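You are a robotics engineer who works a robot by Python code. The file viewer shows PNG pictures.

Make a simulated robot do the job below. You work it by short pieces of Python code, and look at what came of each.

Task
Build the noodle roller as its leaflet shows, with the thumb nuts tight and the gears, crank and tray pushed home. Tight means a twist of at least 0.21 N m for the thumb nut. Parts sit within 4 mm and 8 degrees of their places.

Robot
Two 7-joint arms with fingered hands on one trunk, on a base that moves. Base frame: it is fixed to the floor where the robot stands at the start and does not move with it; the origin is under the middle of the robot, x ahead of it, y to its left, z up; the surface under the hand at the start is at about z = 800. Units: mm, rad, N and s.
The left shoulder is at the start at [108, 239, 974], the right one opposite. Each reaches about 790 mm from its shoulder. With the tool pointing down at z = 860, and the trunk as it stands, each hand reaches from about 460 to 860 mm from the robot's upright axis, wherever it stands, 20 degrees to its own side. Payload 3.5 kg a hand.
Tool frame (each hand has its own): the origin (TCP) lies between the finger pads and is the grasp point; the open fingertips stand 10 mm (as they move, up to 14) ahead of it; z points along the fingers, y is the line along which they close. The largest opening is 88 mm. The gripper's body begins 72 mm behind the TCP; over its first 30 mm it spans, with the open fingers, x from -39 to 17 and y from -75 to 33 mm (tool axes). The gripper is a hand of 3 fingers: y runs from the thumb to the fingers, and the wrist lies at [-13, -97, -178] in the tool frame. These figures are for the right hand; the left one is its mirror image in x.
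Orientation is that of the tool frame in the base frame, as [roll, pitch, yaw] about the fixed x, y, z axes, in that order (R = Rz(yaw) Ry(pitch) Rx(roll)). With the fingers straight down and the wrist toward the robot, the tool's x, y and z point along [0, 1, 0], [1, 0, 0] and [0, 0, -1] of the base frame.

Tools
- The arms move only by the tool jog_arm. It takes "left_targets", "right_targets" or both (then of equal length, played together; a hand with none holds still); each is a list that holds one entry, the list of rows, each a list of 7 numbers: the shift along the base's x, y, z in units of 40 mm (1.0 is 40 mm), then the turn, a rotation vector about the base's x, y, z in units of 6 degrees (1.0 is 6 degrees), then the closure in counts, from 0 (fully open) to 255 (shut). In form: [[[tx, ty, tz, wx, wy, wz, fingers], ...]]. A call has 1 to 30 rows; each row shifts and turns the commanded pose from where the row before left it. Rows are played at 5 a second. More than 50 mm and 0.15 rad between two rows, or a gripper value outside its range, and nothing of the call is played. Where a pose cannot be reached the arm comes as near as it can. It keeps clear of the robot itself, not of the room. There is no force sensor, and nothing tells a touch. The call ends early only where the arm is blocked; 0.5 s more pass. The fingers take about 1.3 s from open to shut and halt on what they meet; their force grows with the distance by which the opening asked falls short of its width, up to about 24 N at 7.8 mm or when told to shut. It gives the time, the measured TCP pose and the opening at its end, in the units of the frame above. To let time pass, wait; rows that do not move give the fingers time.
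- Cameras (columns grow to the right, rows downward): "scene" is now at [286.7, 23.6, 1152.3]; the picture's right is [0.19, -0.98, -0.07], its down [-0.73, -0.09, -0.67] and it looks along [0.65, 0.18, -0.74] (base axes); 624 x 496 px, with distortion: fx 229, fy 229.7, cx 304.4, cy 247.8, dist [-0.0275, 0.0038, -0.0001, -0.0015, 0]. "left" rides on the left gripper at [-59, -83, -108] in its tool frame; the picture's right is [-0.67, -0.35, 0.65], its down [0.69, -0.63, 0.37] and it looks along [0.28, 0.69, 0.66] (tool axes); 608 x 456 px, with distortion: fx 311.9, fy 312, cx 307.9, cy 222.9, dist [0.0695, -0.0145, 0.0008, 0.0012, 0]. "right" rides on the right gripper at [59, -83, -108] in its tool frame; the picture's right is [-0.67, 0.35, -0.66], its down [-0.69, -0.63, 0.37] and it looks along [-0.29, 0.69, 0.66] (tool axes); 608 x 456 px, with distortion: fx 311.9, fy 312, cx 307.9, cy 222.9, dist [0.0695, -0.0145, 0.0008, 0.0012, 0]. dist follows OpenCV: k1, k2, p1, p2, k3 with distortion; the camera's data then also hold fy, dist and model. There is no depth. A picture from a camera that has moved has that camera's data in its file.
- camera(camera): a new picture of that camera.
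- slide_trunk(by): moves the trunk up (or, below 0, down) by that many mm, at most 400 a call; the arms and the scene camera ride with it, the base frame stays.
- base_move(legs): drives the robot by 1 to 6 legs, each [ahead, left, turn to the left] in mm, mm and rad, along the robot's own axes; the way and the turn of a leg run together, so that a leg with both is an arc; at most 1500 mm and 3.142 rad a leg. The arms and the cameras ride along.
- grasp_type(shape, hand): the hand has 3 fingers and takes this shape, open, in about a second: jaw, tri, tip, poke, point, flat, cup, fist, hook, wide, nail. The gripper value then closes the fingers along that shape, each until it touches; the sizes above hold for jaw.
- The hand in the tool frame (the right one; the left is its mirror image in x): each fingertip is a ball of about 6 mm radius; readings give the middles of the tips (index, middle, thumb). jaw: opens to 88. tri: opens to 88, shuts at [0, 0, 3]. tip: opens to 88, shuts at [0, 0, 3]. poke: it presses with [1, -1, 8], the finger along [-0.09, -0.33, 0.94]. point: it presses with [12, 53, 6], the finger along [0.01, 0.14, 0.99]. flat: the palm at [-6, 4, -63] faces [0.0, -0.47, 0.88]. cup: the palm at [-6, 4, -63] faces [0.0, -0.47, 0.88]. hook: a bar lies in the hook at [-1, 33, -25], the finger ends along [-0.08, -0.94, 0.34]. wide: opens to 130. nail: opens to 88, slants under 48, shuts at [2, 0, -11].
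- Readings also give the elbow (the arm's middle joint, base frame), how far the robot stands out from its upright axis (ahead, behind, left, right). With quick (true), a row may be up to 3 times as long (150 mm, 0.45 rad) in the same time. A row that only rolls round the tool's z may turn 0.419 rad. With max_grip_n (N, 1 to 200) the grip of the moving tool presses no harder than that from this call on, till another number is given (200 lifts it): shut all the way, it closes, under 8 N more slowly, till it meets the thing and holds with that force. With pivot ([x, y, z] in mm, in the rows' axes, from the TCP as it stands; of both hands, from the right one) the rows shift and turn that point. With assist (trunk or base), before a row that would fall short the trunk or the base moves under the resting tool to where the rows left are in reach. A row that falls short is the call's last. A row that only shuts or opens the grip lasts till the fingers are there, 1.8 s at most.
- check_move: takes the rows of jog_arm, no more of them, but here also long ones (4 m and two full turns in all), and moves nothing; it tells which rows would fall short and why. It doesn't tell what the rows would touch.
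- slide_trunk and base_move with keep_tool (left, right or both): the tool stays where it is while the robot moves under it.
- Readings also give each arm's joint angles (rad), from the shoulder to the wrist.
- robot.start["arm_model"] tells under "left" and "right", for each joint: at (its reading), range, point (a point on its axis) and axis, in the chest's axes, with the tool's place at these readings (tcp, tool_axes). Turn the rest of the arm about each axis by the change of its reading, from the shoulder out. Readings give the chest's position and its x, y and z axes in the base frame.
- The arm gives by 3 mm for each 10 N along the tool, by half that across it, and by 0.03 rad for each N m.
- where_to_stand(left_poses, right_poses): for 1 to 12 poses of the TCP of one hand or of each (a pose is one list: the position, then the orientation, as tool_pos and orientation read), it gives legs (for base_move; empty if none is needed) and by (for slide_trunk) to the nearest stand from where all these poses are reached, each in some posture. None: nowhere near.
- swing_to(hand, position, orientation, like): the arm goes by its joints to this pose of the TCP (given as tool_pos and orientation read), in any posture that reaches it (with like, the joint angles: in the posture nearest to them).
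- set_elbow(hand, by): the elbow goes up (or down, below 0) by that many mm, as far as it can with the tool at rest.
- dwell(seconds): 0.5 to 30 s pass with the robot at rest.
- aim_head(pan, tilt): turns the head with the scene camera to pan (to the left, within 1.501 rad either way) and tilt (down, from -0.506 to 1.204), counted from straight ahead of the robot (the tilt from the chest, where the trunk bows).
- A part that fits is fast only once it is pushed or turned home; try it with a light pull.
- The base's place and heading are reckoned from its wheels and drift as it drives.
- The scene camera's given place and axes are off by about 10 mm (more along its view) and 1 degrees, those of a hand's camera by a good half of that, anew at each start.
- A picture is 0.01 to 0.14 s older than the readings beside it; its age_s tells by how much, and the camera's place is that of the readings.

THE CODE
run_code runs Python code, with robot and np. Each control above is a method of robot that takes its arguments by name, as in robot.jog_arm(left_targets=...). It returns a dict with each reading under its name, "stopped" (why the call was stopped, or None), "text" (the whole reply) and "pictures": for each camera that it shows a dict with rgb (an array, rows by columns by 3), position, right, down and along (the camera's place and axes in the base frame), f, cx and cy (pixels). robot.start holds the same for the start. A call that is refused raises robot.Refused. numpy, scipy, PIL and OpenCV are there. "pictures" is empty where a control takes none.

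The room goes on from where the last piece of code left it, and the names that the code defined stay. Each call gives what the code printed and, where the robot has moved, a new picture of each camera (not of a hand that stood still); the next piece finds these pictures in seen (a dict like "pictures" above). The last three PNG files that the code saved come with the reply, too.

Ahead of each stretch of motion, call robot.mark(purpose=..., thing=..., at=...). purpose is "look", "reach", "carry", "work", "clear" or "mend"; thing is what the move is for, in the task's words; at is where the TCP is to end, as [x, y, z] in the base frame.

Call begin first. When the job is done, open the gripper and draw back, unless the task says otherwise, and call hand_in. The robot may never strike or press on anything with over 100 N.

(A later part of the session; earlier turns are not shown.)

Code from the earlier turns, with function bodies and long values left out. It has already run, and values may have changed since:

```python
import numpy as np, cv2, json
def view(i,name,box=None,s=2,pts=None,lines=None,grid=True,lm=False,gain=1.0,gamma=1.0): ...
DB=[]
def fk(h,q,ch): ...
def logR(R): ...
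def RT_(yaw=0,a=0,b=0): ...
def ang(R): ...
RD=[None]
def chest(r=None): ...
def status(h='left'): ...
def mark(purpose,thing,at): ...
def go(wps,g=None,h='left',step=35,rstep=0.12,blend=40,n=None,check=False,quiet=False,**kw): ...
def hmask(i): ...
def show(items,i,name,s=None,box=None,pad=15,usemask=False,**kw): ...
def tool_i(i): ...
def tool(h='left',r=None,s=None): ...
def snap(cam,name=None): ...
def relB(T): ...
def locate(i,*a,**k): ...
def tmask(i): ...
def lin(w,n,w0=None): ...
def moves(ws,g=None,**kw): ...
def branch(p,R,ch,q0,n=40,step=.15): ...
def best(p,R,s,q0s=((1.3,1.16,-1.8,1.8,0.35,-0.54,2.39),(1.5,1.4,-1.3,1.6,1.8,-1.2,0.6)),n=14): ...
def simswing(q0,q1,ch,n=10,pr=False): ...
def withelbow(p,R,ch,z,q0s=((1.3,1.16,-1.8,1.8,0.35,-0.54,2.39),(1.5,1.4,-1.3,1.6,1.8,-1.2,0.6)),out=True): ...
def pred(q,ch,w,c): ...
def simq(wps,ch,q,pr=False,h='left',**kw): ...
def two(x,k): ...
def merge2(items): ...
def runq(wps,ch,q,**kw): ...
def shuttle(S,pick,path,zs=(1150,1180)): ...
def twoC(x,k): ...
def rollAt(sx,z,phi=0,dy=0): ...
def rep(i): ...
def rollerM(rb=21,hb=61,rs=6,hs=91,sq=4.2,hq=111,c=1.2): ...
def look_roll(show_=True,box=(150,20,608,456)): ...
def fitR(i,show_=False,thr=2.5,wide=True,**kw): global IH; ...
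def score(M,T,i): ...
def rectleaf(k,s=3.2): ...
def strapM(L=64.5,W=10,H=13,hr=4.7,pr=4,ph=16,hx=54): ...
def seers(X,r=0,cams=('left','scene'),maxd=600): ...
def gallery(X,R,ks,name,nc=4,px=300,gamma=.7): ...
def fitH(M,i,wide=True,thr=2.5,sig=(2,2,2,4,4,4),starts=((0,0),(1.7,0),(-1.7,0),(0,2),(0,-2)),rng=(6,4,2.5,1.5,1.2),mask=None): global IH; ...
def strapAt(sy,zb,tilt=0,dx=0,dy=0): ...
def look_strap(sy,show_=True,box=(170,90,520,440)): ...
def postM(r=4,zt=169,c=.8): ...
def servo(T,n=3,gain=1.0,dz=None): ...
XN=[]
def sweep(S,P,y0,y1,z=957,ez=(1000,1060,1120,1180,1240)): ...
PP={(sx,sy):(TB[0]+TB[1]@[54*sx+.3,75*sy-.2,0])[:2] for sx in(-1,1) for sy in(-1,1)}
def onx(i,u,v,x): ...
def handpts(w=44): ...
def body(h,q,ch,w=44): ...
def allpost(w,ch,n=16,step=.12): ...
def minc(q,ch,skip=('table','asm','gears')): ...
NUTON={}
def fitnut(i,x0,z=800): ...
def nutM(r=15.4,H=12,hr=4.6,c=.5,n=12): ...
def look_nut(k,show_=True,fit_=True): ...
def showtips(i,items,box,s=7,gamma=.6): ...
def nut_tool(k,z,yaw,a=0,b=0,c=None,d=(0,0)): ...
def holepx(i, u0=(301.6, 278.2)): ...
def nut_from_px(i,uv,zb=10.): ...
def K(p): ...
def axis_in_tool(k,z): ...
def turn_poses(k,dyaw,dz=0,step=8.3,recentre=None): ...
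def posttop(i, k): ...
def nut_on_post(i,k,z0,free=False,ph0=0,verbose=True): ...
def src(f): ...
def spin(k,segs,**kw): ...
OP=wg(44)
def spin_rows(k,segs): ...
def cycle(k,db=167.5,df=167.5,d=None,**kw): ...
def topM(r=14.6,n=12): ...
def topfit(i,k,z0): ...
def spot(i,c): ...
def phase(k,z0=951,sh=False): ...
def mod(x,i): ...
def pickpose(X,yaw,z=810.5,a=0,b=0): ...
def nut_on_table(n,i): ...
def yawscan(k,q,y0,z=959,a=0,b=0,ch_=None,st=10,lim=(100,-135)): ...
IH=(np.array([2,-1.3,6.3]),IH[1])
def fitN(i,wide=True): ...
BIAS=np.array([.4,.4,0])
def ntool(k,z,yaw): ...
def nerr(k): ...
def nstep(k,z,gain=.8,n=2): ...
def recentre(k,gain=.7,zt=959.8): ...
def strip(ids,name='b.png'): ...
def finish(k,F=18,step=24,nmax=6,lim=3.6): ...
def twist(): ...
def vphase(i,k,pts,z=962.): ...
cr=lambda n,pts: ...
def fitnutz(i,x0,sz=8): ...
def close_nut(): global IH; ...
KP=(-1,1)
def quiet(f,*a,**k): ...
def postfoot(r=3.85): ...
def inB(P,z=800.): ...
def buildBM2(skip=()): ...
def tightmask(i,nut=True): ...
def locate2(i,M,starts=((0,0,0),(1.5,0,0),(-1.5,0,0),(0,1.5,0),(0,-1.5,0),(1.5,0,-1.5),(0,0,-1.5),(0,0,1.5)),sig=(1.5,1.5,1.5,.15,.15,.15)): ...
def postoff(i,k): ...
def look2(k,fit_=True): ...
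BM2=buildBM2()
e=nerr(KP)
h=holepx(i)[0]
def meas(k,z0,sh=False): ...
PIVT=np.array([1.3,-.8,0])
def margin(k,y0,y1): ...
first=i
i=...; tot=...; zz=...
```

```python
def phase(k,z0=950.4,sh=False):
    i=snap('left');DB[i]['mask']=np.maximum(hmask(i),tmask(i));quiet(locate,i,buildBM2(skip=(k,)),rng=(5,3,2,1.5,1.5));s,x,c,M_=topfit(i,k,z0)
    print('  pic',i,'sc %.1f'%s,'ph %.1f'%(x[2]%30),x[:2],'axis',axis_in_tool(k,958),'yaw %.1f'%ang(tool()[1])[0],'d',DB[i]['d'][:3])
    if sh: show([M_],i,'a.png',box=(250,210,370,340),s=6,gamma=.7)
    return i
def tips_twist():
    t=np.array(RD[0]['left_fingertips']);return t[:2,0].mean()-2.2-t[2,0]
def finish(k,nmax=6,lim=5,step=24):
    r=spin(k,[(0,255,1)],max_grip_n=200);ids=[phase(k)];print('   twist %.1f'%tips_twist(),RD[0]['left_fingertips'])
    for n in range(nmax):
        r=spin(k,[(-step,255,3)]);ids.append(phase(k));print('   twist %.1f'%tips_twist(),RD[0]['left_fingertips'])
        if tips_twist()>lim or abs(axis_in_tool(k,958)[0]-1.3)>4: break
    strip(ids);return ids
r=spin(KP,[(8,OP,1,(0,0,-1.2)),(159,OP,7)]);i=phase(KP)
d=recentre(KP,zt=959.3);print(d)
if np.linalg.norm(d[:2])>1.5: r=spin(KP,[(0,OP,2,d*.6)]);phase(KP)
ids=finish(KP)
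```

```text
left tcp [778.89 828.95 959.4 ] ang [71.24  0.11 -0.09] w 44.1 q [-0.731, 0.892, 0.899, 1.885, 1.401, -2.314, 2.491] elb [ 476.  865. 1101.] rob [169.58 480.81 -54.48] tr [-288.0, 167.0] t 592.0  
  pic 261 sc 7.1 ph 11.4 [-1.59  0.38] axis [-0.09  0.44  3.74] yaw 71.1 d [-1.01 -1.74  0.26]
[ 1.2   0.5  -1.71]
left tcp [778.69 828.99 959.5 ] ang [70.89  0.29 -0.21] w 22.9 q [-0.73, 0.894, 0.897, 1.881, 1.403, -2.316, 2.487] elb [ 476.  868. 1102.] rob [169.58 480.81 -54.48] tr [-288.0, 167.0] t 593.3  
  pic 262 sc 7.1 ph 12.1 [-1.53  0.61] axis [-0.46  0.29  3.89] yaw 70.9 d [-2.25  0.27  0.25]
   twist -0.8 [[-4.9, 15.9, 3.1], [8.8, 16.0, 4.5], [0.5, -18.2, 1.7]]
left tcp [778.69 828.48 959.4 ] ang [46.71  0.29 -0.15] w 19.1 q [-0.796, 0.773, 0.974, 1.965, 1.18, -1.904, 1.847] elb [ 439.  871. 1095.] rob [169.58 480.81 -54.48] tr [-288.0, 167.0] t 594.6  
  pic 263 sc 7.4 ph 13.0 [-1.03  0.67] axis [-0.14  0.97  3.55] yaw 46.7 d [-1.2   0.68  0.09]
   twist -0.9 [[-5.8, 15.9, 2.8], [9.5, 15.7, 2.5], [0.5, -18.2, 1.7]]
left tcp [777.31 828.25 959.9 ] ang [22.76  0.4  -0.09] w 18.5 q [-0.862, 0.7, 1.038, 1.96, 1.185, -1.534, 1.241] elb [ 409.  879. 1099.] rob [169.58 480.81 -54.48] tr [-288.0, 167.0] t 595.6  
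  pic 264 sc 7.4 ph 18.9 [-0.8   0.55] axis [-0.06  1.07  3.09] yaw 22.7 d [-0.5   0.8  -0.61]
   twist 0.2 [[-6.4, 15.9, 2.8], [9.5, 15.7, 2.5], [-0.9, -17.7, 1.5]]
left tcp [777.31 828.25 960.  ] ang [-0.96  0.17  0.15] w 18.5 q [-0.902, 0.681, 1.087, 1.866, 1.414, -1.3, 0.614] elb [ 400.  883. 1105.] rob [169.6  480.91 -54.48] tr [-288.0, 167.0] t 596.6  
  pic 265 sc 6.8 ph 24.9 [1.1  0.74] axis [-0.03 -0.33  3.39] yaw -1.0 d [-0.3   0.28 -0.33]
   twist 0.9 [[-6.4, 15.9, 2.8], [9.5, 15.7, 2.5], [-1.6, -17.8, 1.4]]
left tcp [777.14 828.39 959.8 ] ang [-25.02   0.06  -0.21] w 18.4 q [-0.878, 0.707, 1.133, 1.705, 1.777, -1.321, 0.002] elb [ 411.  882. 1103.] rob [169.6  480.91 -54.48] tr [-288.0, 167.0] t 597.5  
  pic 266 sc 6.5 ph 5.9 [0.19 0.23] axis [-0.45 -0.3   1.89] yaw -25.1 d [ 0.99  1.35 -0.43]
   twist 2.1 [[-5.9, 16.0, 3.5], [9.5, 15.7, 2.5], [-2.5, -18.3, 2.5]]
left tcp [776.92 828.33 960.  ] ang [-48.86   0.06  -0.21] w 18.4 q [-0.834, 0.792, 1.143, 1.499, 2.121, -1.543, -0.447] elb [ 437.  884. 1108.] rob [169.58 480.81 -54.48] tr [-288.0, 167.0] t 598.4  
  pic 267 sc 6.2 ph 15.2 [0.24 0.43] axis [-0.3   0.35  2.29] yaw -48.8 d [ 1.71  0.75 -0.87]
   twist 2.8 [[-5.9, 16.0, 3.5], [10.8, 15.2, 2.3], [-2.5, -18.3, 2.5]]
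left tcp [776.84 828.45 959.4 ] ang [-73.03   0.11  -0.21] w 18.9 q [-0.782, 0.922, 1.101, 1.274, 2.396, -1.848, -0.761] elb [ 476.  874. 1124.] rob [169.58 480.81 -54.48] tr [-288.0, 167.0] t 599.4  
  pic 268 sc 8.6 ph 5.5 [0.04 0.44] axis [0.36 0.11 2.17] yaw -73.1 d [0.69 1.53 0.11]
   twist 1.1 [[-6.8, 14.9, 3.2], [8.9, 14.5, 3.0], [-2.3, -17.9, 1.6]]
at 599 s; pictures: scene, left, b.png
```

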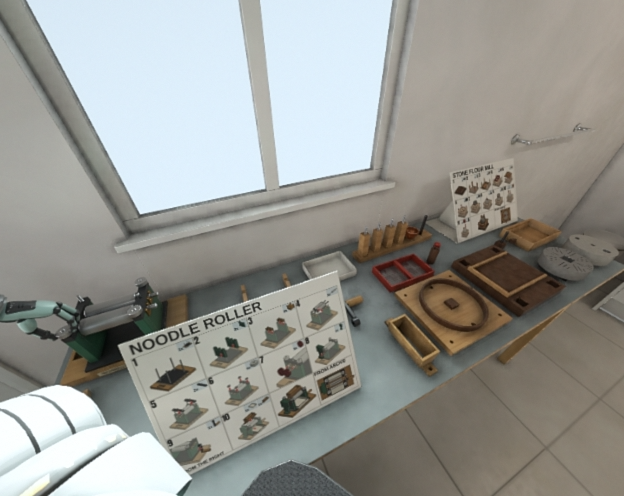

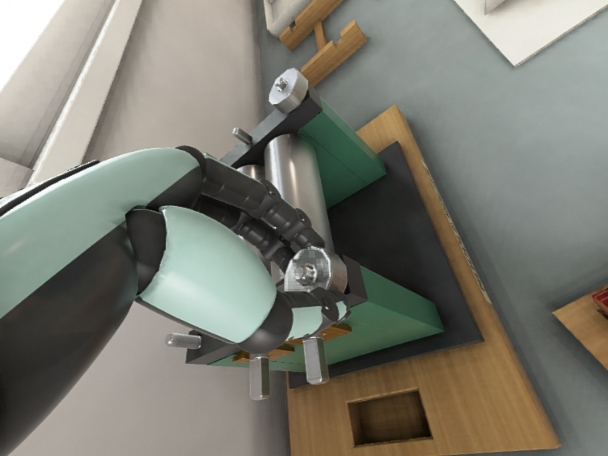

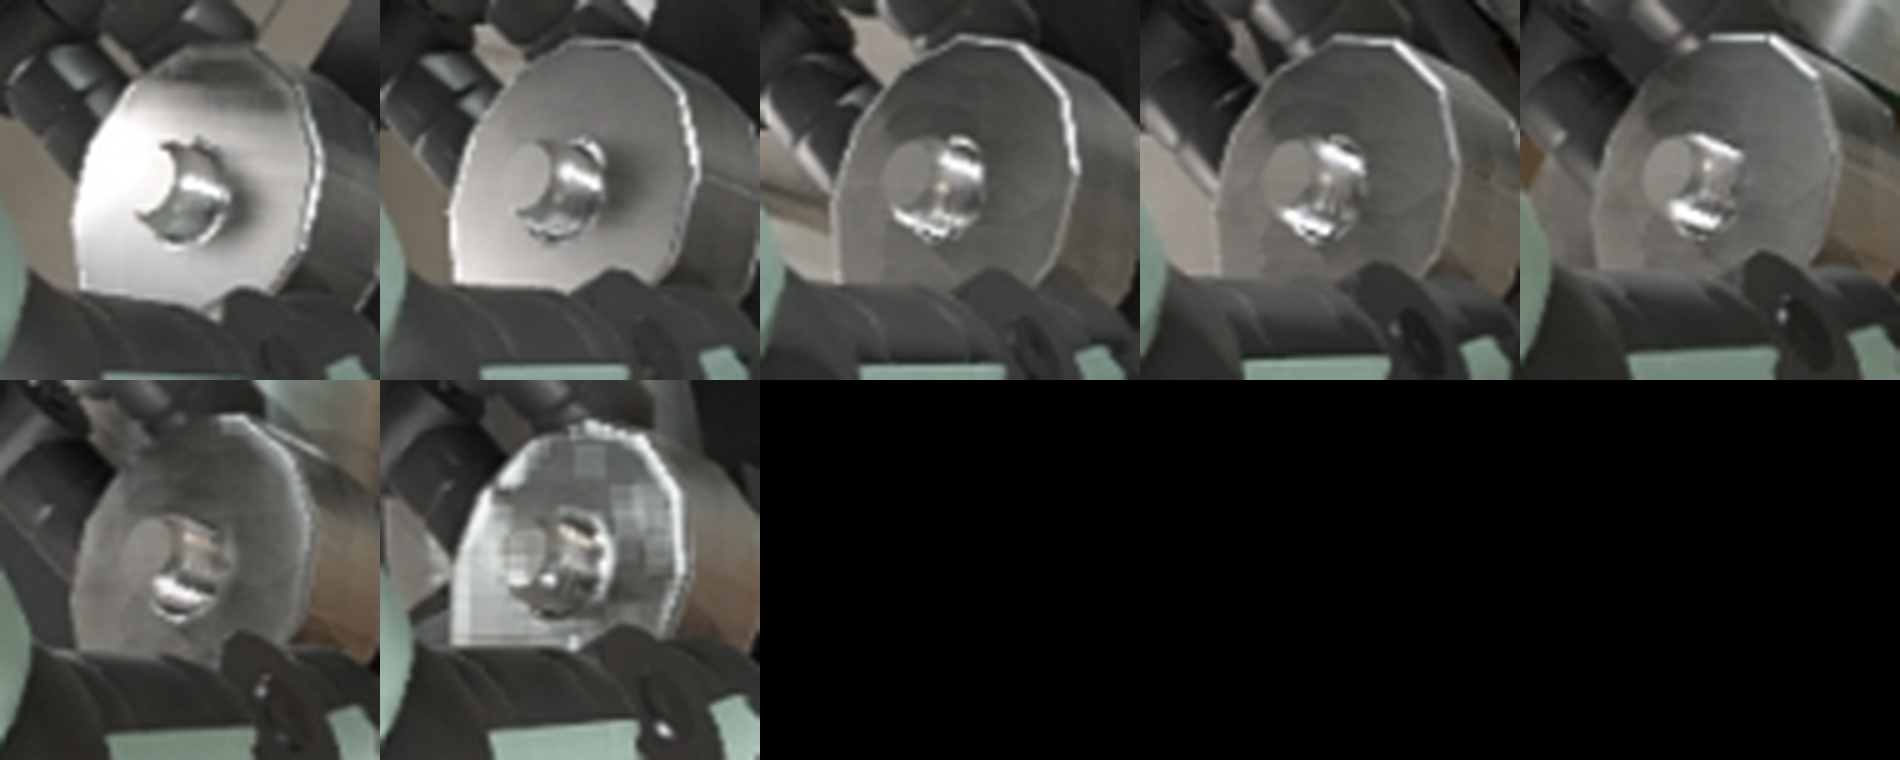

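```python
r=spin(KP,[(-23,255,3)]);i=phase(KP);print('   twist %.1f'%tips_twist(),RD[0]['left_fingertips']);strip(ids[-3:]+[i])
```

```text
left tcp [776.86 828.55 959.6 ] ang [-95.95   0.23  -0.21] w 18.3 q [-0.721, 1.066, 1.002, 1.061, 2.623, -2.166, -0.984] elb [ 518.  861. 1138.] rob [169.58 480.81 -54.48] tr [-288.0, 167.0] t 600.4  
  pic 269 sc 7.1 ph 18.9 [-0.25  0.74] axis [-0.26 -0.73  0.75] yaw -95.9 d [2.14 1.91 0.59]
   twist 0.8 [[-6.8, 14.9, 3.2], [8.2, 16.8, 4.1], [-2.3, -17.9, 1.6]]
at 600 s; pictures: scene, left, b.png
```

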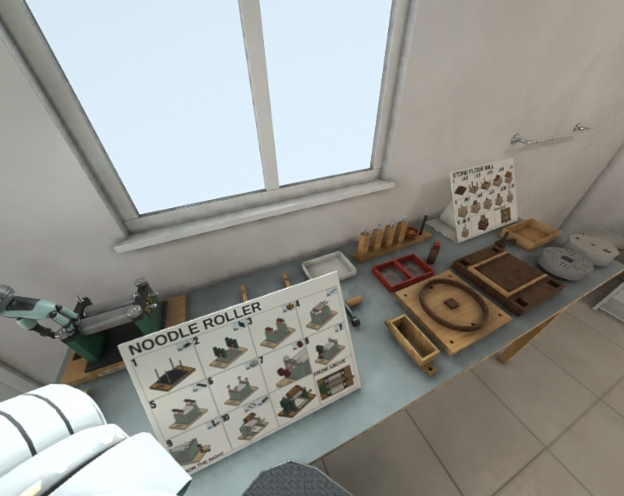

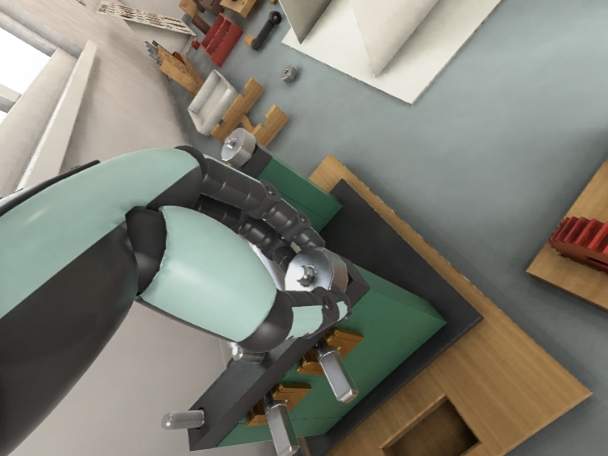

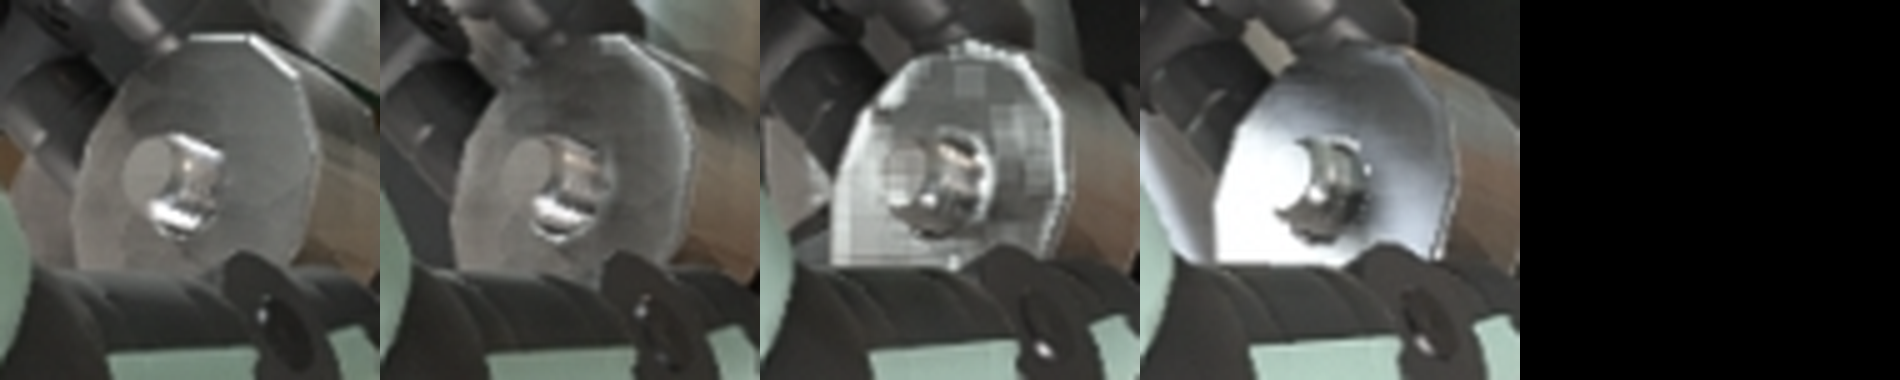

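```python
r=spin(KP,[(0,OP,1),(72,OP,4)]);i=phase(KP)
ids=finish(KP,nmax=3)
```

```text
left tcp [776.33 827.43 961.1 ] ang [-24.22   0.11   0.09] w 44.5 q [-0.916, 0.721, 1.112, 1.716, 1.773, -1.274, 0.021] elb [ 405.  883. 1115.] rob [169.58 480.81 -54.48] tr [-288.0, 167.0] t 603.0  
  pic 270 sc 6.5 ph 22.7 [0.17 0.06] axis [1.02 0.39 2.57] yaw -24.3 d [-0.08  1.56  0.65]
left tcp [776.7  827.77 960.2 ] ang [-24.56   0.23   0.09] w 19.8 q [-0.915, 0.721, 1.112, 1.716, 1.775, -1.276, 0.016] elb [ 405.  884. 1114.] rob [169.58 480.81 -54.48] tr [-288.0, 167.0] t 604.7  
  pic 271 sc 6.4 ph 15.9 [0.03 0.24] axis [2.15 0.01 2.5 ] yaw -24.5 d [-0.13  1.15  0.36]
   twist -0.4 [[-1.6, 17.2, 3.3], [8.7, 16.7, 2.9], [1.7, -18.1, 3.1]]
left tcp [775.55 828.62 961.  ] ang [-47.88   0.11  -0.21] w 18.2 q [-0.845, 0.789, 1.134, 1.51, 2.108, -1.515, -0.44] elb [ 435.  879. 1114.] rob [169.48 480.83 -54.48] tr [-288.0, 167.0] t 605.9  
  pic 272 sc 6.0 ph 18.2 [0.26 0.37] axis [1.72 0.89 2.58] yaw -47.8 d [0.55 1.5  0.09]
   twist 2.5 [[-7.8, 13.3, 2.1], [9.5, 16.1, 2.6], [-3.9, -16.8, 2.2]]
left tcp [771.81 825.82 960.8 ] ang [-71.77   0.46  -0.26] w 17.3 q [-0.792, 0.906, 1.098, 1.3, 2.379, -1.815, -0.756] elb [ 472.  874. 1121.] rob [169.48 480.83 -54.48] tr [-288.0, 167.0] t 607.0  
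  pic 273 sc 8.6 ph 22.6 [-0.14  0.34] axis [ 5.35 -0.64  2.1 ] yaw -71.9 d [ 0.32  1.21 -0.9 ]
   twist 5.0 [[-6.1, 12.9, 3.1], [8.2, 17.1, 4.4], [-6.2, -14.3, 1.8]]
at 607 s; pictures: scene, right, left, b.png
```

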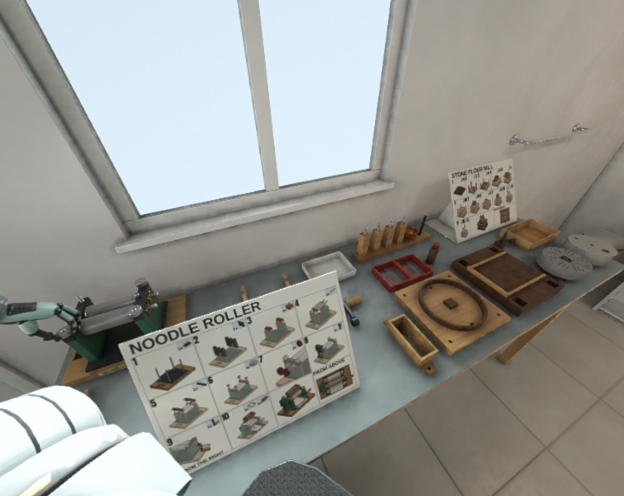

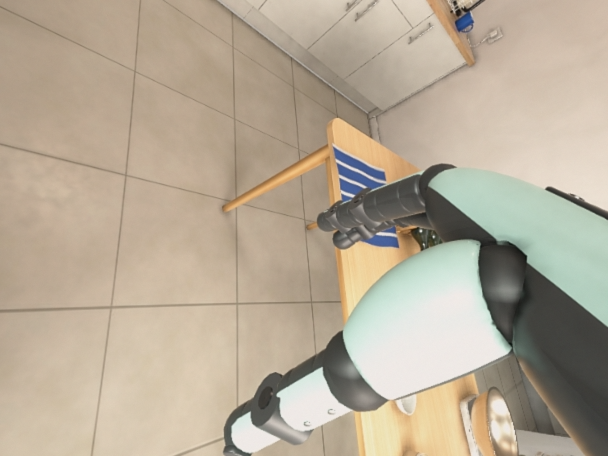

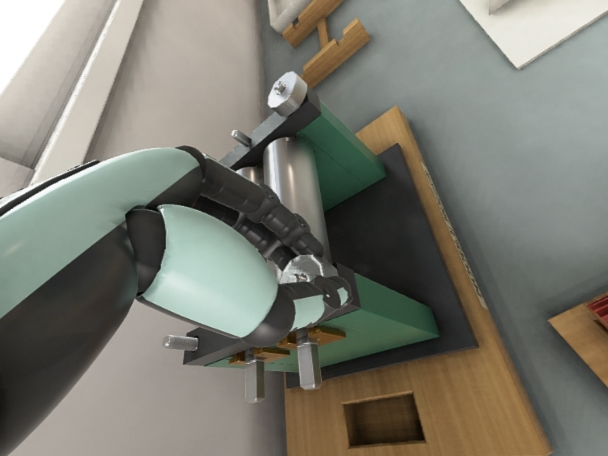

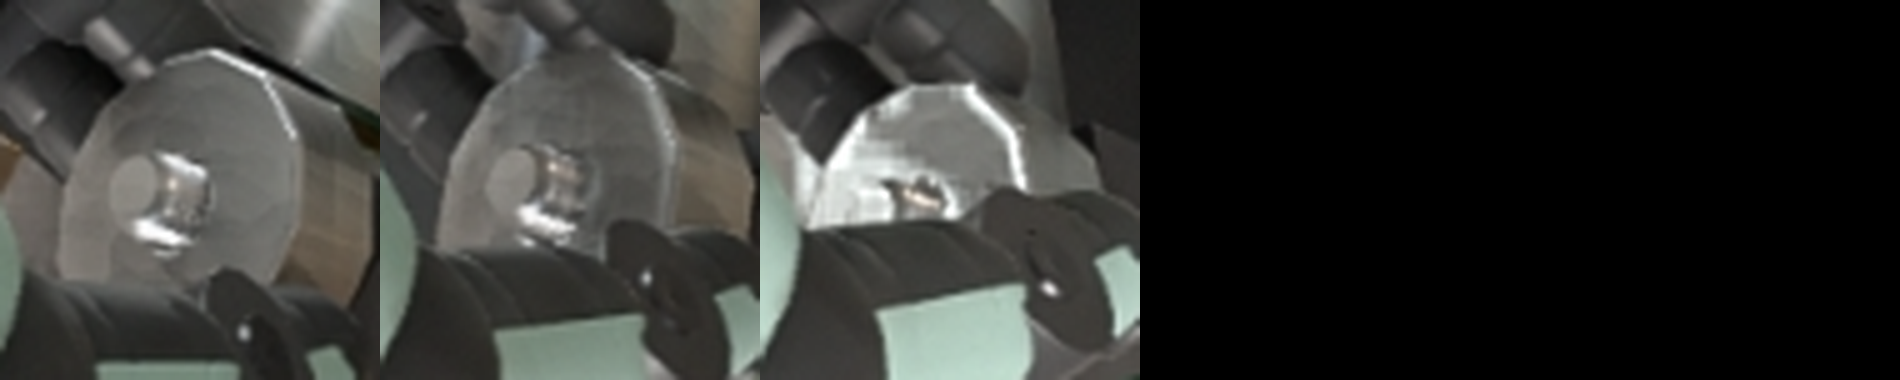

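```python
r=spin(KP,[(0,OP,1)]);i=phase(KP)
for a,b in ((202,203),(237,238),(242,243),(273,i)):
    Ta,Tb=tool_i(a),tool_i(b);d=Tb[1].T@(Ta[0]-Tb[0]);w=np.degrees(logR(Tb[1].T@Ta[1]))
    qa_,qb_=np.array(DB[a]['rd']['left_joint angles']),np.array(DB[b]['rd']['left_joint angles'])
    f=lambda q:fk('left',q,chest())
    print(a,b,'pic: shift',d,'turn',w,'| joints: shift',f(qb_)[1].T@(f(qa_)[0]-f(qb_)[0]),'turn',np.degrees(logR(f(qb_)[1].T@f(qa_)[1])),(qa_-qb_).round(3).tolist())
```

```text
left tcp [775.64 829.52 960.6 ] ang [-71.89   0.23  -0.03] w 44.0 q [-0.791, 0.915, 1.098, 1.29, 2.382, -1.82, -0.757] elb [ 476.  875. 1124.] rob [169.6  480.91 -54.48] tr [-288.0, 167.0] t 608.6  
  pic 274 sc 7.7 ph 19.0 [-0.1   0.68] axis [1.52 1.11 2.08] yaw -72.0 d [ 0.87  0.71 -0.42]
202 203 pic: shift [-5.84  0.28  0.97] turn [-0.08  0.04 -0.08] | joints: shift [-3.   -0.19  0.62] turn [-0.12 -0.08  0.07] [0.005, 0.001, -0.007, 0.005, -0.007, -0.002, 0.009]
237 238 pic: shift [4.62 1.32 0.78] turn [-0.14  0.13 -0.45] | joints: shift [ 0.86  0.29 -0.41] turn [-0.16  0.19 -0.35] [-0.002, -0.001, 0.003, 0.002, -0.003, 0.008, 0.0]
242 243 pic: shift [-5.75  0.9   0.16] turn [-0.07 -0.03 -0.02] | joints: shift [-3.94  0.9   1.98] turn [-0.17 -0.25 -0.02] [-0.004, -0.007, -0.002, 0.016, -0.005, 0.009, 0.007]
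273 274 pic: shift [-3.83  1.76 -0.01] turn [-0.13  0.1  -0.13] | joints: shift [-1.98  0.18  1.51] turn [-0.16 -0.03 -0.15] [-0.001, -0.009, 0.0, 0.01, -0.003, 0.005, 0.001]
at 609 s; pictures: scene, left
```

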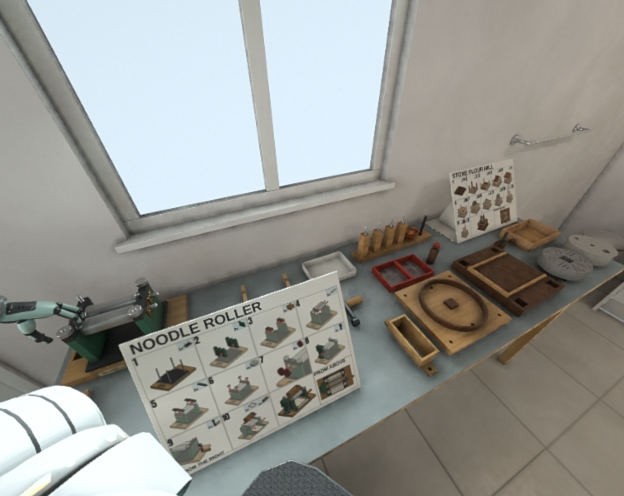

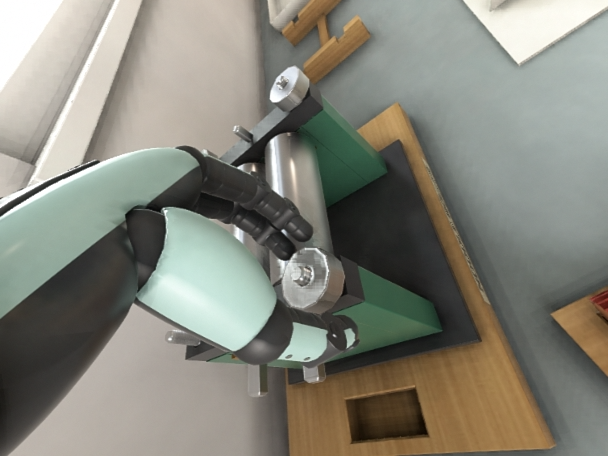

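```python
def lagtest(k,dy=-14,n=2):
    r=spin(k,[(0,255,1)],max_grip_n=200);a=phase(k);t0=RD[0]['left_fingertips']
    r=spin(k,[(dy,255,n)]);bs=[phase(k) for _ in range(1)];t1=RD[0]['left_fingertips']
    r=spin(k,[(0,OP,1)]);c=phase(k)
    Tb=tool_i(c)
    for b in bs:
        Ta=tool_i(b);d=Tb[1].T@(Ta[0]-Tb[0]);w=np.degrees(logR(Tb[1].T@Ta[1]));ax=Ta[1].T@(np.array([*PP[k],Ta[0][2]])-Ta[0]);F=d[:2]/.15
        tau=-w[2]/1.72+(ax[0]*F[1]-ax[1]*F[0])/1000
        print('  loaded-open: shift',d,'turn',w,'nut at',ax[:2],'torque est %.2f'%tau,'tips',t0,t1)
    return a,bs,c
PIVT=np.array([-1,-.3,0]);d=recentre(KP,gain=.7,zt=959.5);print(d)
r=spin(KP,[(4,OP,2,d)]);i=phase(KP)
res=lagtest(KP,-16,2)
```

```text
[ 1.98 -0.4  -0.4 ]
left tcp [777.91 829.15 960.4 ] ang [-68.22   0.17  -0.03] w 44.0 q [-0.796, 0.901, 1.101, 1.316, 2.344, -1.77, -0.717] elb [ 469.  872. 1120.] rob [169.58 480.81 -54.48] tr [-288.0, 167.0] t 609.4  
  pic 275 sc 6.8 ph 19.3 [0.05 0.46] axis [ 0.26 -0.53  1.99] yaw -68.4 d [ 0.6   0.78 -1.44]
left tcp [777.24 828.88 959.6 ] ang [-68.22   0.17  -0.03] w 21.9 q [-0.796, 0.899, 1.103, 1.316, 2.344, -1.77, -0.717] elb [ 470.  878. 1118.] rob [169.58 480.81 -54.48] tr [-288.0, 167.0] t 611.3  
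  pic 276 sc 7.9 ph 18.6 [0.05 0.62] axis [0.17 0.09 1.62] yaw -68.4 d [ 0.7  1.3 -1.1]
left tcp [777.47 828.53 960.  ] ang [-84.03   0.11   0.32] w 20.4 q [-0.756, 0.998, 1.049, 1.166, 2.503, -1.986, -0.883] elb [ 497.  866. 1133.] rob [169.58 480.81 -54.48] tr [-288.0, 167.0] t 612.2  
  pic 277 sc 8.4 ph 18.7 [-0.06  0.69] axis [-1.04 -0.82  1.09] yaw -84.0 d [ 1.31  1.18 -0.93]
left tcp [777.08 828.1  959.2 ] ang [-84.09   0.23   0.09] w 43.6 q [-0.756, 0.998, 1.049, 1.164, 2.506, -1.99, -0.885] elb [ 497.  866. 1133.] rob [169.58 480.81 -54.48] tr [-288.0, 167.0] t 613.6  
  pic 278 sc 8.4 ph 18.6 [-0.02  0.6 ] axis [-0.3  -0.26  1.62] yaw -84.3 d [-0.29  1.6  -1.5 ]
  loaded-open: shift [0.75 0.56 0.53] turn [ 0.08 -0.05 -0.3 ] nut at [-1.04 -0.83] torque est 0.18 tips [[-5.6, 15.7, 2.9], [10.6, 16.4, 3.5], [-1.1, -19.0, 2.0]] [[-5.6, 15.7, 2.9], [9.7, 14.5, 2.8], [-5.3, -17.6, 2.0]]
at 614 s; pictures: scene, left
```

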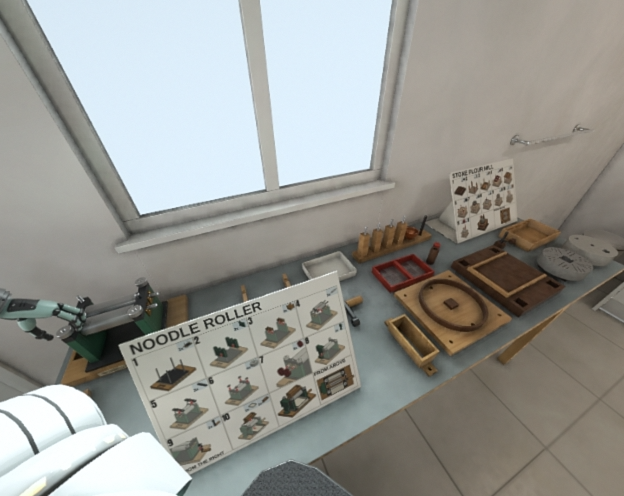

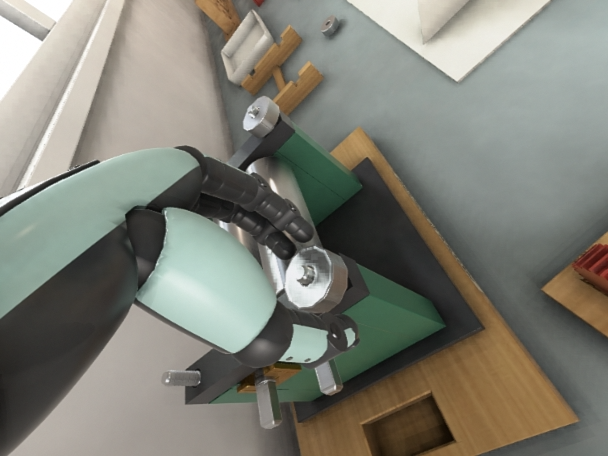

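```python
r=spin(KP,[(72,OP,4),(0,255,1),(-72,255,4)],max_grip_n=200);b=phase(KP);t1=RD[0]['left_fingertips']
r=spin(KP,[(0,OP,1)]);c=phase(KP)
def torq(b,c,k):
    Ta,Tb=tool_i(b),tool_i(c);d=Tb[1].T@(Ta[0]-Tb[0]);w=np.degrees(logR(Tb[1].T@Ta[1]));ax=Ta[1].T@(np.array([*PP[k],Ta[0][2]])-Ta[0]);F=d[:2]/.15
    print('  loaded-open: shift',d,'turn',w,'nut at',ax[:2],'torque est %.2f'%(-w[2]/1.72+(ax[0]*F[1]-ax[1]*F[0])/1000),DB[b]['rd']['left_fingertips'])
torq(b,c,KP);strip([278,b,c])
```

```text
left tcp [771.14 825.55 958.9 ] ang [-84.26   0.63  -0.26] w 17.4 q [-0.745, 0.981, 1.056, 1.178, 2.494, -1.993, -0.881] elb [ 496.  866. 1125.] rob [169.26 480.77 -54.48] tr [-288.0, 167.0] t 617.3  
  pic 279 sc 9.1 ph 16.3 [0.07 0.6 ] axis [ 4.33 -2.25  1.04] yaw -84.2 d [ 1.5   1.4  -1.27]
left tcp [778.2  828.58 959.5 ] ang [-83.98   0.34   0.03] w 44.9 q [-0.744, 0.991, 1.056, 1.168, 2.492, -1.995, -0.878] elb [ 500.  863. 1127.] rob [169.58 480.81 -54.48] tr [-288.0, 167.0] t 618.9  
  pic 280 sc 8.5 ph 16.2 [0.01 0.63] axis [-0.9  -0.87  1.24] yaw -84.0 d [ 1.57  1.48 -1.1 ]
  loaded-open: shift [-5.24  1.35  0.2 ] turn [-0.33  0.2   0.16] nut at [ 4.34 -2.24] torque est -0.13 [[-3.7, 11.8, 1.5], [10.3, 14.0, 3.4], [-9.8, -12.2, 1.0]]
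at 619 s; pictures: scene, b.png
```

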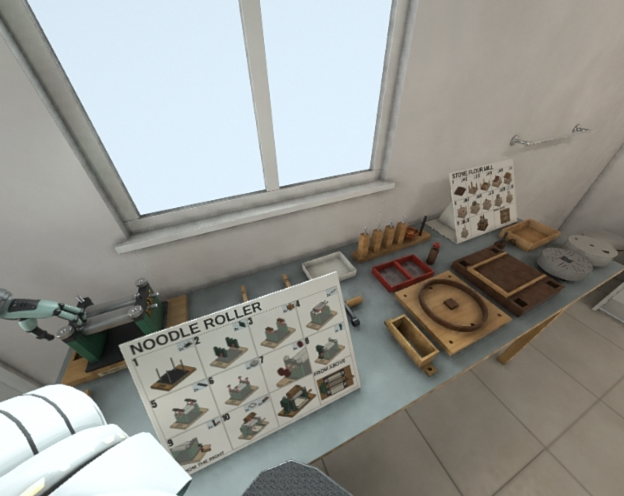

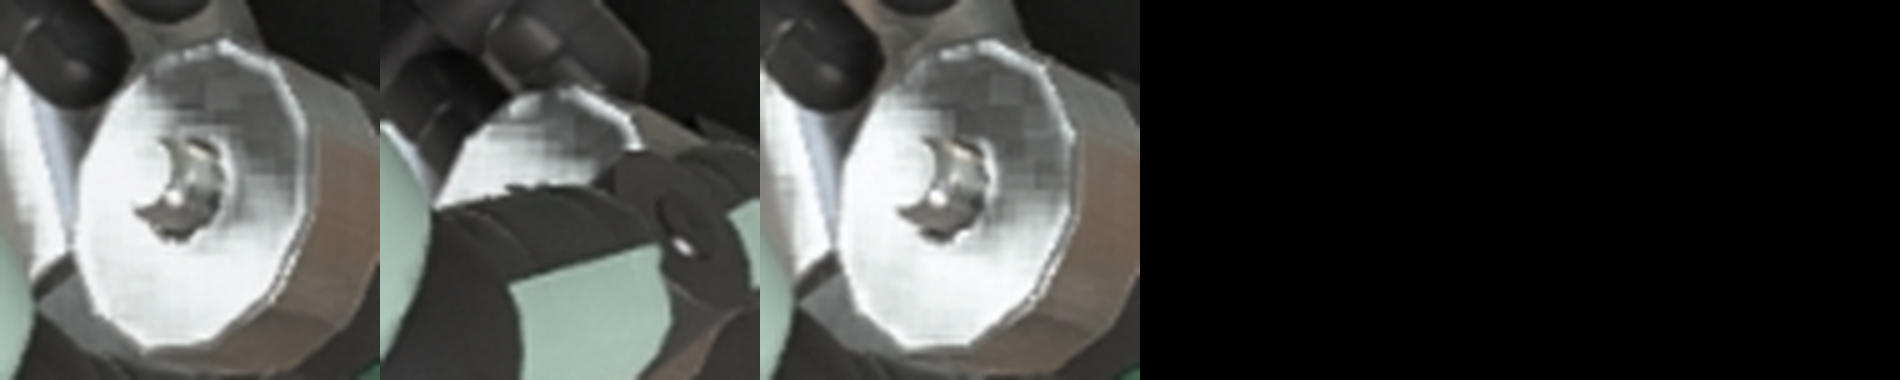

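```python
def pinch(x0,dth,mu,k=3.,F=24,tx=0,ph=0,y0=-.5,poly=True,kf=15.,kn=8.,txspan=None,nst=None):
    # planar pinch on a fixed nut; tool frame angles positive = tightening. returns rows (deg,torque,nut x,thumb x,lateral shift)
    nst=nst or int(dth/.25);h=np.zeros(2);tip=np.array([[-5,19.],[9.2,19.],[0,-21.]]);nom=tip[:,0].copy();Fy=np.array([-F/2,-F/2,F]);kx=np.array([kf,kf,k]);s=np.zeros(3);prev=None;out=[]
    ang_=np.radians(ph+15+30*np.arange(12));N_=np.c_[np.cos(ang_),np.sin(ang_)];V=15.27*np.c_[np.cos(ang_-np.pi/12),np.sin(ang_-np.pi/12)]
    def near(P):
        if not poly: n=P/np.linalg.norm(P,axis=1)[:,None];return 15*n,n
        A,B=V,np.roll(V,-1,0);t=np.clip((((P[:,None]-A)*(B-A)).sum(2))/((B-A)**2).sum(1),0,1);Q=A+t[...,None]*(B-A);j=np.linalg.norm(P[:,None]-Q,axis=2).argmin(1);Q=Q[np.arange(3),j];n=P-Q;return Q,n/np.linalg.norm(n,axis=1)[:,None]
    pth=0
    for st in range(-40,nst+1):
        f=max(st,0)/nst;th=np.radians(dth)*f;R=np.array([[np.cos(th),-np.sin(th)],[np.sin(th),np.cos(th)]]);ft=min(1,dth*f/(txspan or dth));cmd=R@np.array([-x0+tx*ft,-y0])
        for it in range(12):
            P=cmd+h+tip@R.T;Q,n=near(P);pen=np.maximum(6-np.linalg.norm(P-Q,axis=1),0);N=kn*pen;t=np.c_[-n[:,1],n[:,0]]
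            if prev is not None: s+=((P-prev)*t).sum(1)-(th-pth)*(6-pen/2)
            prev=P;pth=th;lim=mu*N/20;s=np.clip(s,-lim,lim);Fc=N[:,None]*n-20*s[:,None]*t;Ft=Fc@R
            tip[:,0]+=(Ft[:,0]-kx*(tip[:,0]-nom))/70;tip[:,1]+=(Ft[:,1]+Fy)/70
            h+=((R@np.array([(kx*(tip[:,0]-nom)).sum(),-Fy.sum()]))-h/.15)/90
        C_=Q-n*pen[:,None]/2;T=-(C_[:,0]*Fc[:,1]-C_[:,1]*Fc[:,0]).sum()/1000
        if st>=0: out.append((np.degrees(th),T,(R.T@-(cmd+h))[0],tip[2,0],(R.T@h)[0]))
    return np.array(out)
import time;t_=time.time()
for mu in (.3,.5,.8,1.2):
    for x0,dth,obs in ((-.3,16,'obs T.18 nut -1.0 thumb -5.3 sh +.75'),(-.9,72,'obs T-.1 nut 4.3 thumb -9.8 sh -5.2'),(1.5,48,'obs T.1 nut 5.4 thumb -6.2 sh -3.8')):
        o=pinch(x0,dth,mu,poly=False);print(mu,x0,dth,o[-1,1:],'peak %.2f at %.0f'%(o[:,1].max(),o[o[:,1].argmax(),0]),obs)
print(time.time()-t_)
```

```text
0.3 -0.3 16 [ 0.22 -1.46 -3.42  1.16] peak 0.22 at 16 obs T.18 nut -1.0 thumb -5.3 sh +.75
0.3 -0.9 72 [ 0.03 -2.92  3.42  2.02] peak 0.19 at 16 obs T-.1 nut 4.3 thumb -9.8 sh -5.2
0.3 1.5 48 [ 0.12  3.8  -7.19 -2.3 ] peak 0.16 at 18 obs T.1 nut 5.4 thumb -6.2 sh -3.8
0.5 -0.3 16 [ 0.27 -1.37 -4.38  1.07] peak 0.27 at 16 obs T.18 nut -1.0 thumb -5.3 sh +.75
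0.5 -0.9 72 [ 0.11 -5.62 -2.32  4.72] peak 0.37 at 31 obs T-.1 nut 4.3 thumb -9.8 sh -5.2
0.5 1.5 48 [ 0.23  2.88 -7.95 -1.38] peak 0.33 at 22 obs T.1 nut 5.4 thumb -6.2 sh -3.8
0.8 -0.3 16 [ 0.29 -1.42 -4.42  1.12] peak 0.29 at 16 obs T.18 nut -1.0 thumb -5.3 sh +.75
0.8 -0.9 72 [-0.18 -4.46 -2.66  3.56] peak 0.44 at 38 obs T-.1 nut 4.3 thumb -9.8 sh -5.2
0.8 1.5 48 [  0.43  -0.91 -11.02   2.41] peak 0.47 at 38 obs T.1 nut 5.4 thumb -6.2 sh -3.8
1.2 -0.3 16 [ 0.34 -1.66 -4.63  1.36] peak 0.34 at 16 obs T.18 nut -1.0 thumb -5.3 sh +.75
1.2 -0.9 72 [-0.15 -5.47  0.21  4.57] peak 0.50 at 38 obs T-.1 nut 4.3 thumb -9.8 sh -5.2
1.2 1.5 48 [  0.48  -1.18 -11.23   2.68] peak 0.51 at 39 obs T.1 nut 5.4 thumb -6.2 sh -3.8
5.817151069641113
at 619 s; pictures: none, as the robot has not moved
```

```python
for x0 in (-4,-2.5,-1,1):
  for tx in (2,0,-2.5,-5):
    s=''
    for mu in (.3,.5,.9):
        o=pinch(x0,36,mu,poly=False,tx=tx,txspan=24,nst=72);j=o[:,1].argmax();s+='  mu%.1f pk %.2f@%2.0f nut %5.1f th %5.1f F %3.0f |'%(mu,o[j,1],o[j,0],o[j,2],o[j,3],np.abs(o[:,4]).max()/.15)
    print('%4.1f %4.1f'%(x0,tx),s)
```

```text
-4.0  2.0   mu0.3 pk 0.15@22 nut  -9.0 th   4.8 F  29 |  mu0.5 pk 0.22@35 nut  -8.5 th   1.8 F  24 |  mu0.9 pk 0.43@36 nut  -6.6 th  -9.2 F   4 |
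-4.0  0.0   mu0.3 pk 0.12@33 nut  -7.0 th   4.6 F  31 |  mu0.5 pk 0.19@12 nut  -5.2 th  -2.7 F  21 |  mu0.9 pk 0.43@36 nut  -5.4 th  -9.2 F   9 |
-4.0 -2.5   mu0.3 pk 0.12@24 nut  -5.3 th   0.1 F  30 |  mu0.5 pk 0.26@23 nut  -4.4 th  -3.6 F  25 |  mu0.9 pk 0.41@34 nut  -4.2 th  -7.7 F  18 |
-4.0 -5.0   mu0.3 pk 0.18@24 nut  -3.6 th  -1.3 F  35 |  mu0.5 pk 0.31@27 nut  -2.9 th  -4.8 F  28 |  mu0.9 pk 0.40@31 nut  -3.0 th  -6.1 F  27 |
-2.5  2.0   mu0.3 pk 0.14@35 nut  -8.3 th   4.4 F  30 |  mu0.5 pk 0.20@15 nut  -4.4 th  -3.6 F  16 |  mu0.9 pk 0.44@36 nut  -5.0 th  -9.9 F   3 |
-2.5  0.0   mu0.3 pk 0.12@18 nut  -4.6 th  -0.7 F  25 |  mu0.5 pk 0.26@19 nut  -3.9 th  -4.2 F  19 |  mu0.9 pk 0.44@36 nut  -4.0 th  -9.1 F  10 |
-2.5 -2.5   mu0.3 pk 0.19@24 nut  -3.5 th  -1.5 F  29 |  mu0.5 pk 0.35@27 nut  -2.8 th  -5.7 F  22 |  mu0.9 pk 0.44@35 nut  -2.9 th  -7.9 F  19 |
-2.5 -5.0   mu0.3 pk 0.23@15 nut  -1.6 th  -2.6 F  15 |  mu0.5 pk 0.37@30 nut  -1.5 th  -5.9 F  27 |  mu0.9 pk 0.44@32 nut  -1.7 th  -6.4 F  28 |
-1.0  2.0   mu0.3 pk 0.13@10 nut  -2.5 th  -2.3 F  19 |  mu0.5 pk 0.27@21 nut  -3.3 th  -5.1 F  14 |  mu0.9 pk 0.44@36 nut  -3.7 th  -9.8 F   5 |
-1.0  0.0   mu0.3 pk 0.18@16 nut  -2.5 th  -2.4 F  23 |  mu0.5 pk 0.35@29 nut  -2.7 th  -6.4 F  15 |  mu0.9 pk 0.45@36 nut  -2.8 th  -9.0 F  12 |
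-1.0 -2.5   mu0.3 pk 0.21@14 nut  -0.9 th  -3.0 F   9 |  mu0.5 pk 0.41@34 nut  -1.4 th  -7.5 F  20 |  mu0.9 pk 0.46@36 nut  -1.6 th  -8.0 F  21 |
-1.0 -5.0   mu0.3 pk 0.17@11 nut  -0.2 th  -1.8 F  10 |  mu0.5 pk 0.31@18 nut   0.1 th  -3.1 F  18 |  mu0.9 pk 0.48@34 nut  -0.5 th  -6.6 F  30 |
 1.0  2.0   mu0.3 pk 0.21@18 nut  -1.0 th  -4.0 F  15 |  mu0.5 pk 0.40@36 nut  -1.8 th  -9.5 F   5 |  mu0.9 pk 0.45@36 nut  -2.0 th  -9.7 F   6 |
 1.0  0.0   mu0.3 pk 0.18@16 nut   0.7 th  -3.7 F   9 |  mu0.5 pk 0.37@29 nut  -0.1 th  -6.8 F   8 |  mu0.9 pk 0.47@36 nut  -1.1 th  -8.9 F  14 |
 1.0 -2.5   mu0.3 pk 0.14@10 nut   1.2 th  -1.9 F   8 |  mu0.5 pk 0.26@16 nut   1.2 th  -3.3 F  10 |  mu0.9 pk 0.50@36 nut   0.0 th  -8.0 F  23 |
 1.0 -5.0   mu0.3 pk 0.11@ 8 nut   1.7 th  -1.1 F   7 |  mu0.5 pk 0.21@12 nut   1.8 th  -1.9 F  12 |  mu0.9 pk 0.52@35 nut   1.2 th  -6.8 F  32 |
at 619 s; pictures: none, as the robot has not moved
```

```python
for F,x0 in ((20,3),(9,1),(18,1.5),(24,1.6)):
    print(F,x0,[round(pinch(x0,44,mu,F=F,poly=False,nst=88)[:,1].max(),2) for mu in (.3,.5,.9)])
NUTON[KP]=16;ch=chest();qc=np.array(RD[0]['left_joint angles']);p,R=tool();K1=(-1,-1)
w1=nut_tool(K1,959.5,-45,c=[-.5,-.5,0]);w1=(np.r_[w1[0][:2],959.5],w1[1])
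path=[(p+[0,0,32],R),(w1[0]+[0,0,34],w1[1])]
q1=simq(path,ch,qc);q2=simq([w1],ch,q1);q3=simq([(w1[0],RT_(-87))],ch,q2)
wp=pickpose(np.array(XN[3][:2]),-97,811);lift=[(w1[0]+[0,0,26],RT_(-87)),(w1[0]+[20,-30,50],RT_(-87))];qa=simq(lift,ch,q3)
for ez in (1190,1210,1230):
    e=withelbow(wp[0]+[0,0,60],wp[1],ch,ez,q0s=([0.6,1.4,-1.16,1.8,1.6,-0.4,-0.2],));print(e[0],e[1].round(),simswing(qa,e[0],ch,n=16,pr=False));simq([wp],ch,e[0])
```

```text
20 3 [np.float64(0.12), np.float64(0.2), np.float64(0.54)]
9 1 [np.float64(0.08), np.float64(0.15), np.float64(0.33)]
18 1.5 [np.float64(0.16), np.float64(0.25), np.float64(0.54)]
24 1.6 [np.float64(0.16), np.float64(0.31), np.float64(0.48)]
  err 0.0 margin 0.29 j1 {'asm': 3} end [-0.86  0.91  1.    1.95  1.83 -1.31  0.12] elb [ 460.  883. 1130.]
  err 0.0 margin 0.30 j1 {'asm': -3} end [-0.81  0.86  0.92  1.92  1.76 -1.28  0.06] elb [ 456.  877. 1108.]
  err 0.0 margin 0.35 j1 {'asm': -3} end [-0.68  1.01  0.87  1.6   2.33 -1.68 -0.65] elb [ 508.  859. 1117.]
  err 0.1 margin 0.43 j1 {'asm': 4} end [-0.68  1.15  0.9   1.59  2.4  -1.68 -0.54] elb [ 537.  851. 1148.]
[ 0.57  1.5  -1.01  1.93  1.64 -0.51 -0.12] [ 671.  689. 1189.] {'leaf': 52, 'wall': 120, 'sill': 107, 'table': 59, 'guard': 137, 'rib': 56, 'asm': 22, 'gears': 221}
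  err 0.1 margin 0.60 j4 {'leaf': 39, 'table': -1, 'rib': 38} end [ 0.51  1.37 -1.05  1.79  1.57 -0.45 -0.2 ] elb [ 669.  677. 1147.]
[ 0.75  1.54 -1.25  1.93  1.65 -0.42 -0.14] [ 676.  677. 1209.] {'leaf': 51, 'wall': 119, 'sill': 106, 'table': 59, 'guard': 137, 'rib': 56, 'asm': 25, 'gears': 220}
  err 0.1 margin 0.59 j4 {'leaf': 51, 'table': -1, 'rib': 38} end [ 0.68  1.41 -1.28  1.8   1.58 -0.33 -0.2 ] elb [ 677.  663. 1168.]
[ 0.99  1.56 -1.54  1.94  1.67 -0.3  -0.17] [ 681.  662. 1230.] {'leaf': 46, 'wall': 118, 'sill': 106, 'table': 59, 'guard': 135, 'rib': 55, 'asm': 28, 'gears': 218}
  err 0.1 margin 0.59 j4 {'leaf': 54, 'table': -1, 'rib': 38} end [ 0.9   1.42 -1.57  1.8   1.59 -0.19 -0.21] elb [ 684.  643. 1191.]
at 619 s; pictures: none, as the robot has not moved
```

```python
mark('clear','thumb nut',path[0][0]);
mark('reach','thumb nut',w1[0])
go(path+[(w1[0]+[0,0,16],w1[1])],step=24,blend=10)
KP=K1
i=snap('left');DB[i]['mask']=np.maximum(hmask(i),tmask(i));quiet(locate,i,buildBM2(),rng=(5,3,2,1.5,1.5));print(axis_in_tool(KP,958),DB[i]['d'][:3])
p,R=tool();d=w1[0]-p;d[:2]*=.8;moves(lin((p+d,R),3));status()
i=phase(KP,sh=True)
```

```text
left tcp [774.1  680.85 975.5 ] ang [-44.96  -0.17  -0.03] w 44.6 q [-0.812, 0.855, 0.963, 1.939, 1.789, -1.319, 0.084] elb [ 456.  878. 1117.] rob [169.58 480.81 -54.48] tr [-288.0, 167.0] t 621.9  
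[-0.8  -0.29 16.55] [ 0.53  0.02 -0.43]
left tcp [772.97 679.35 960.7 ] ang [-44.96  -0.23  -0.03] w 44.6 q [-0.789, 0.836, 0.927, 1.93, 1.754, -1.3, 0.066] elb [ 456.  874. 1108.] rob [169.58 480.81 -54.48] tr [-288.0, 167.0] t 622.9  
  pic 282 sc 7.8 ph 5.2 [ 0.63 -0.68] axis [ 0.15 -1.44  2.46] yaw -45.0 d [-0.16  0.09  0.3 ]
at 623 s; pictures: scene, left, a.png
```

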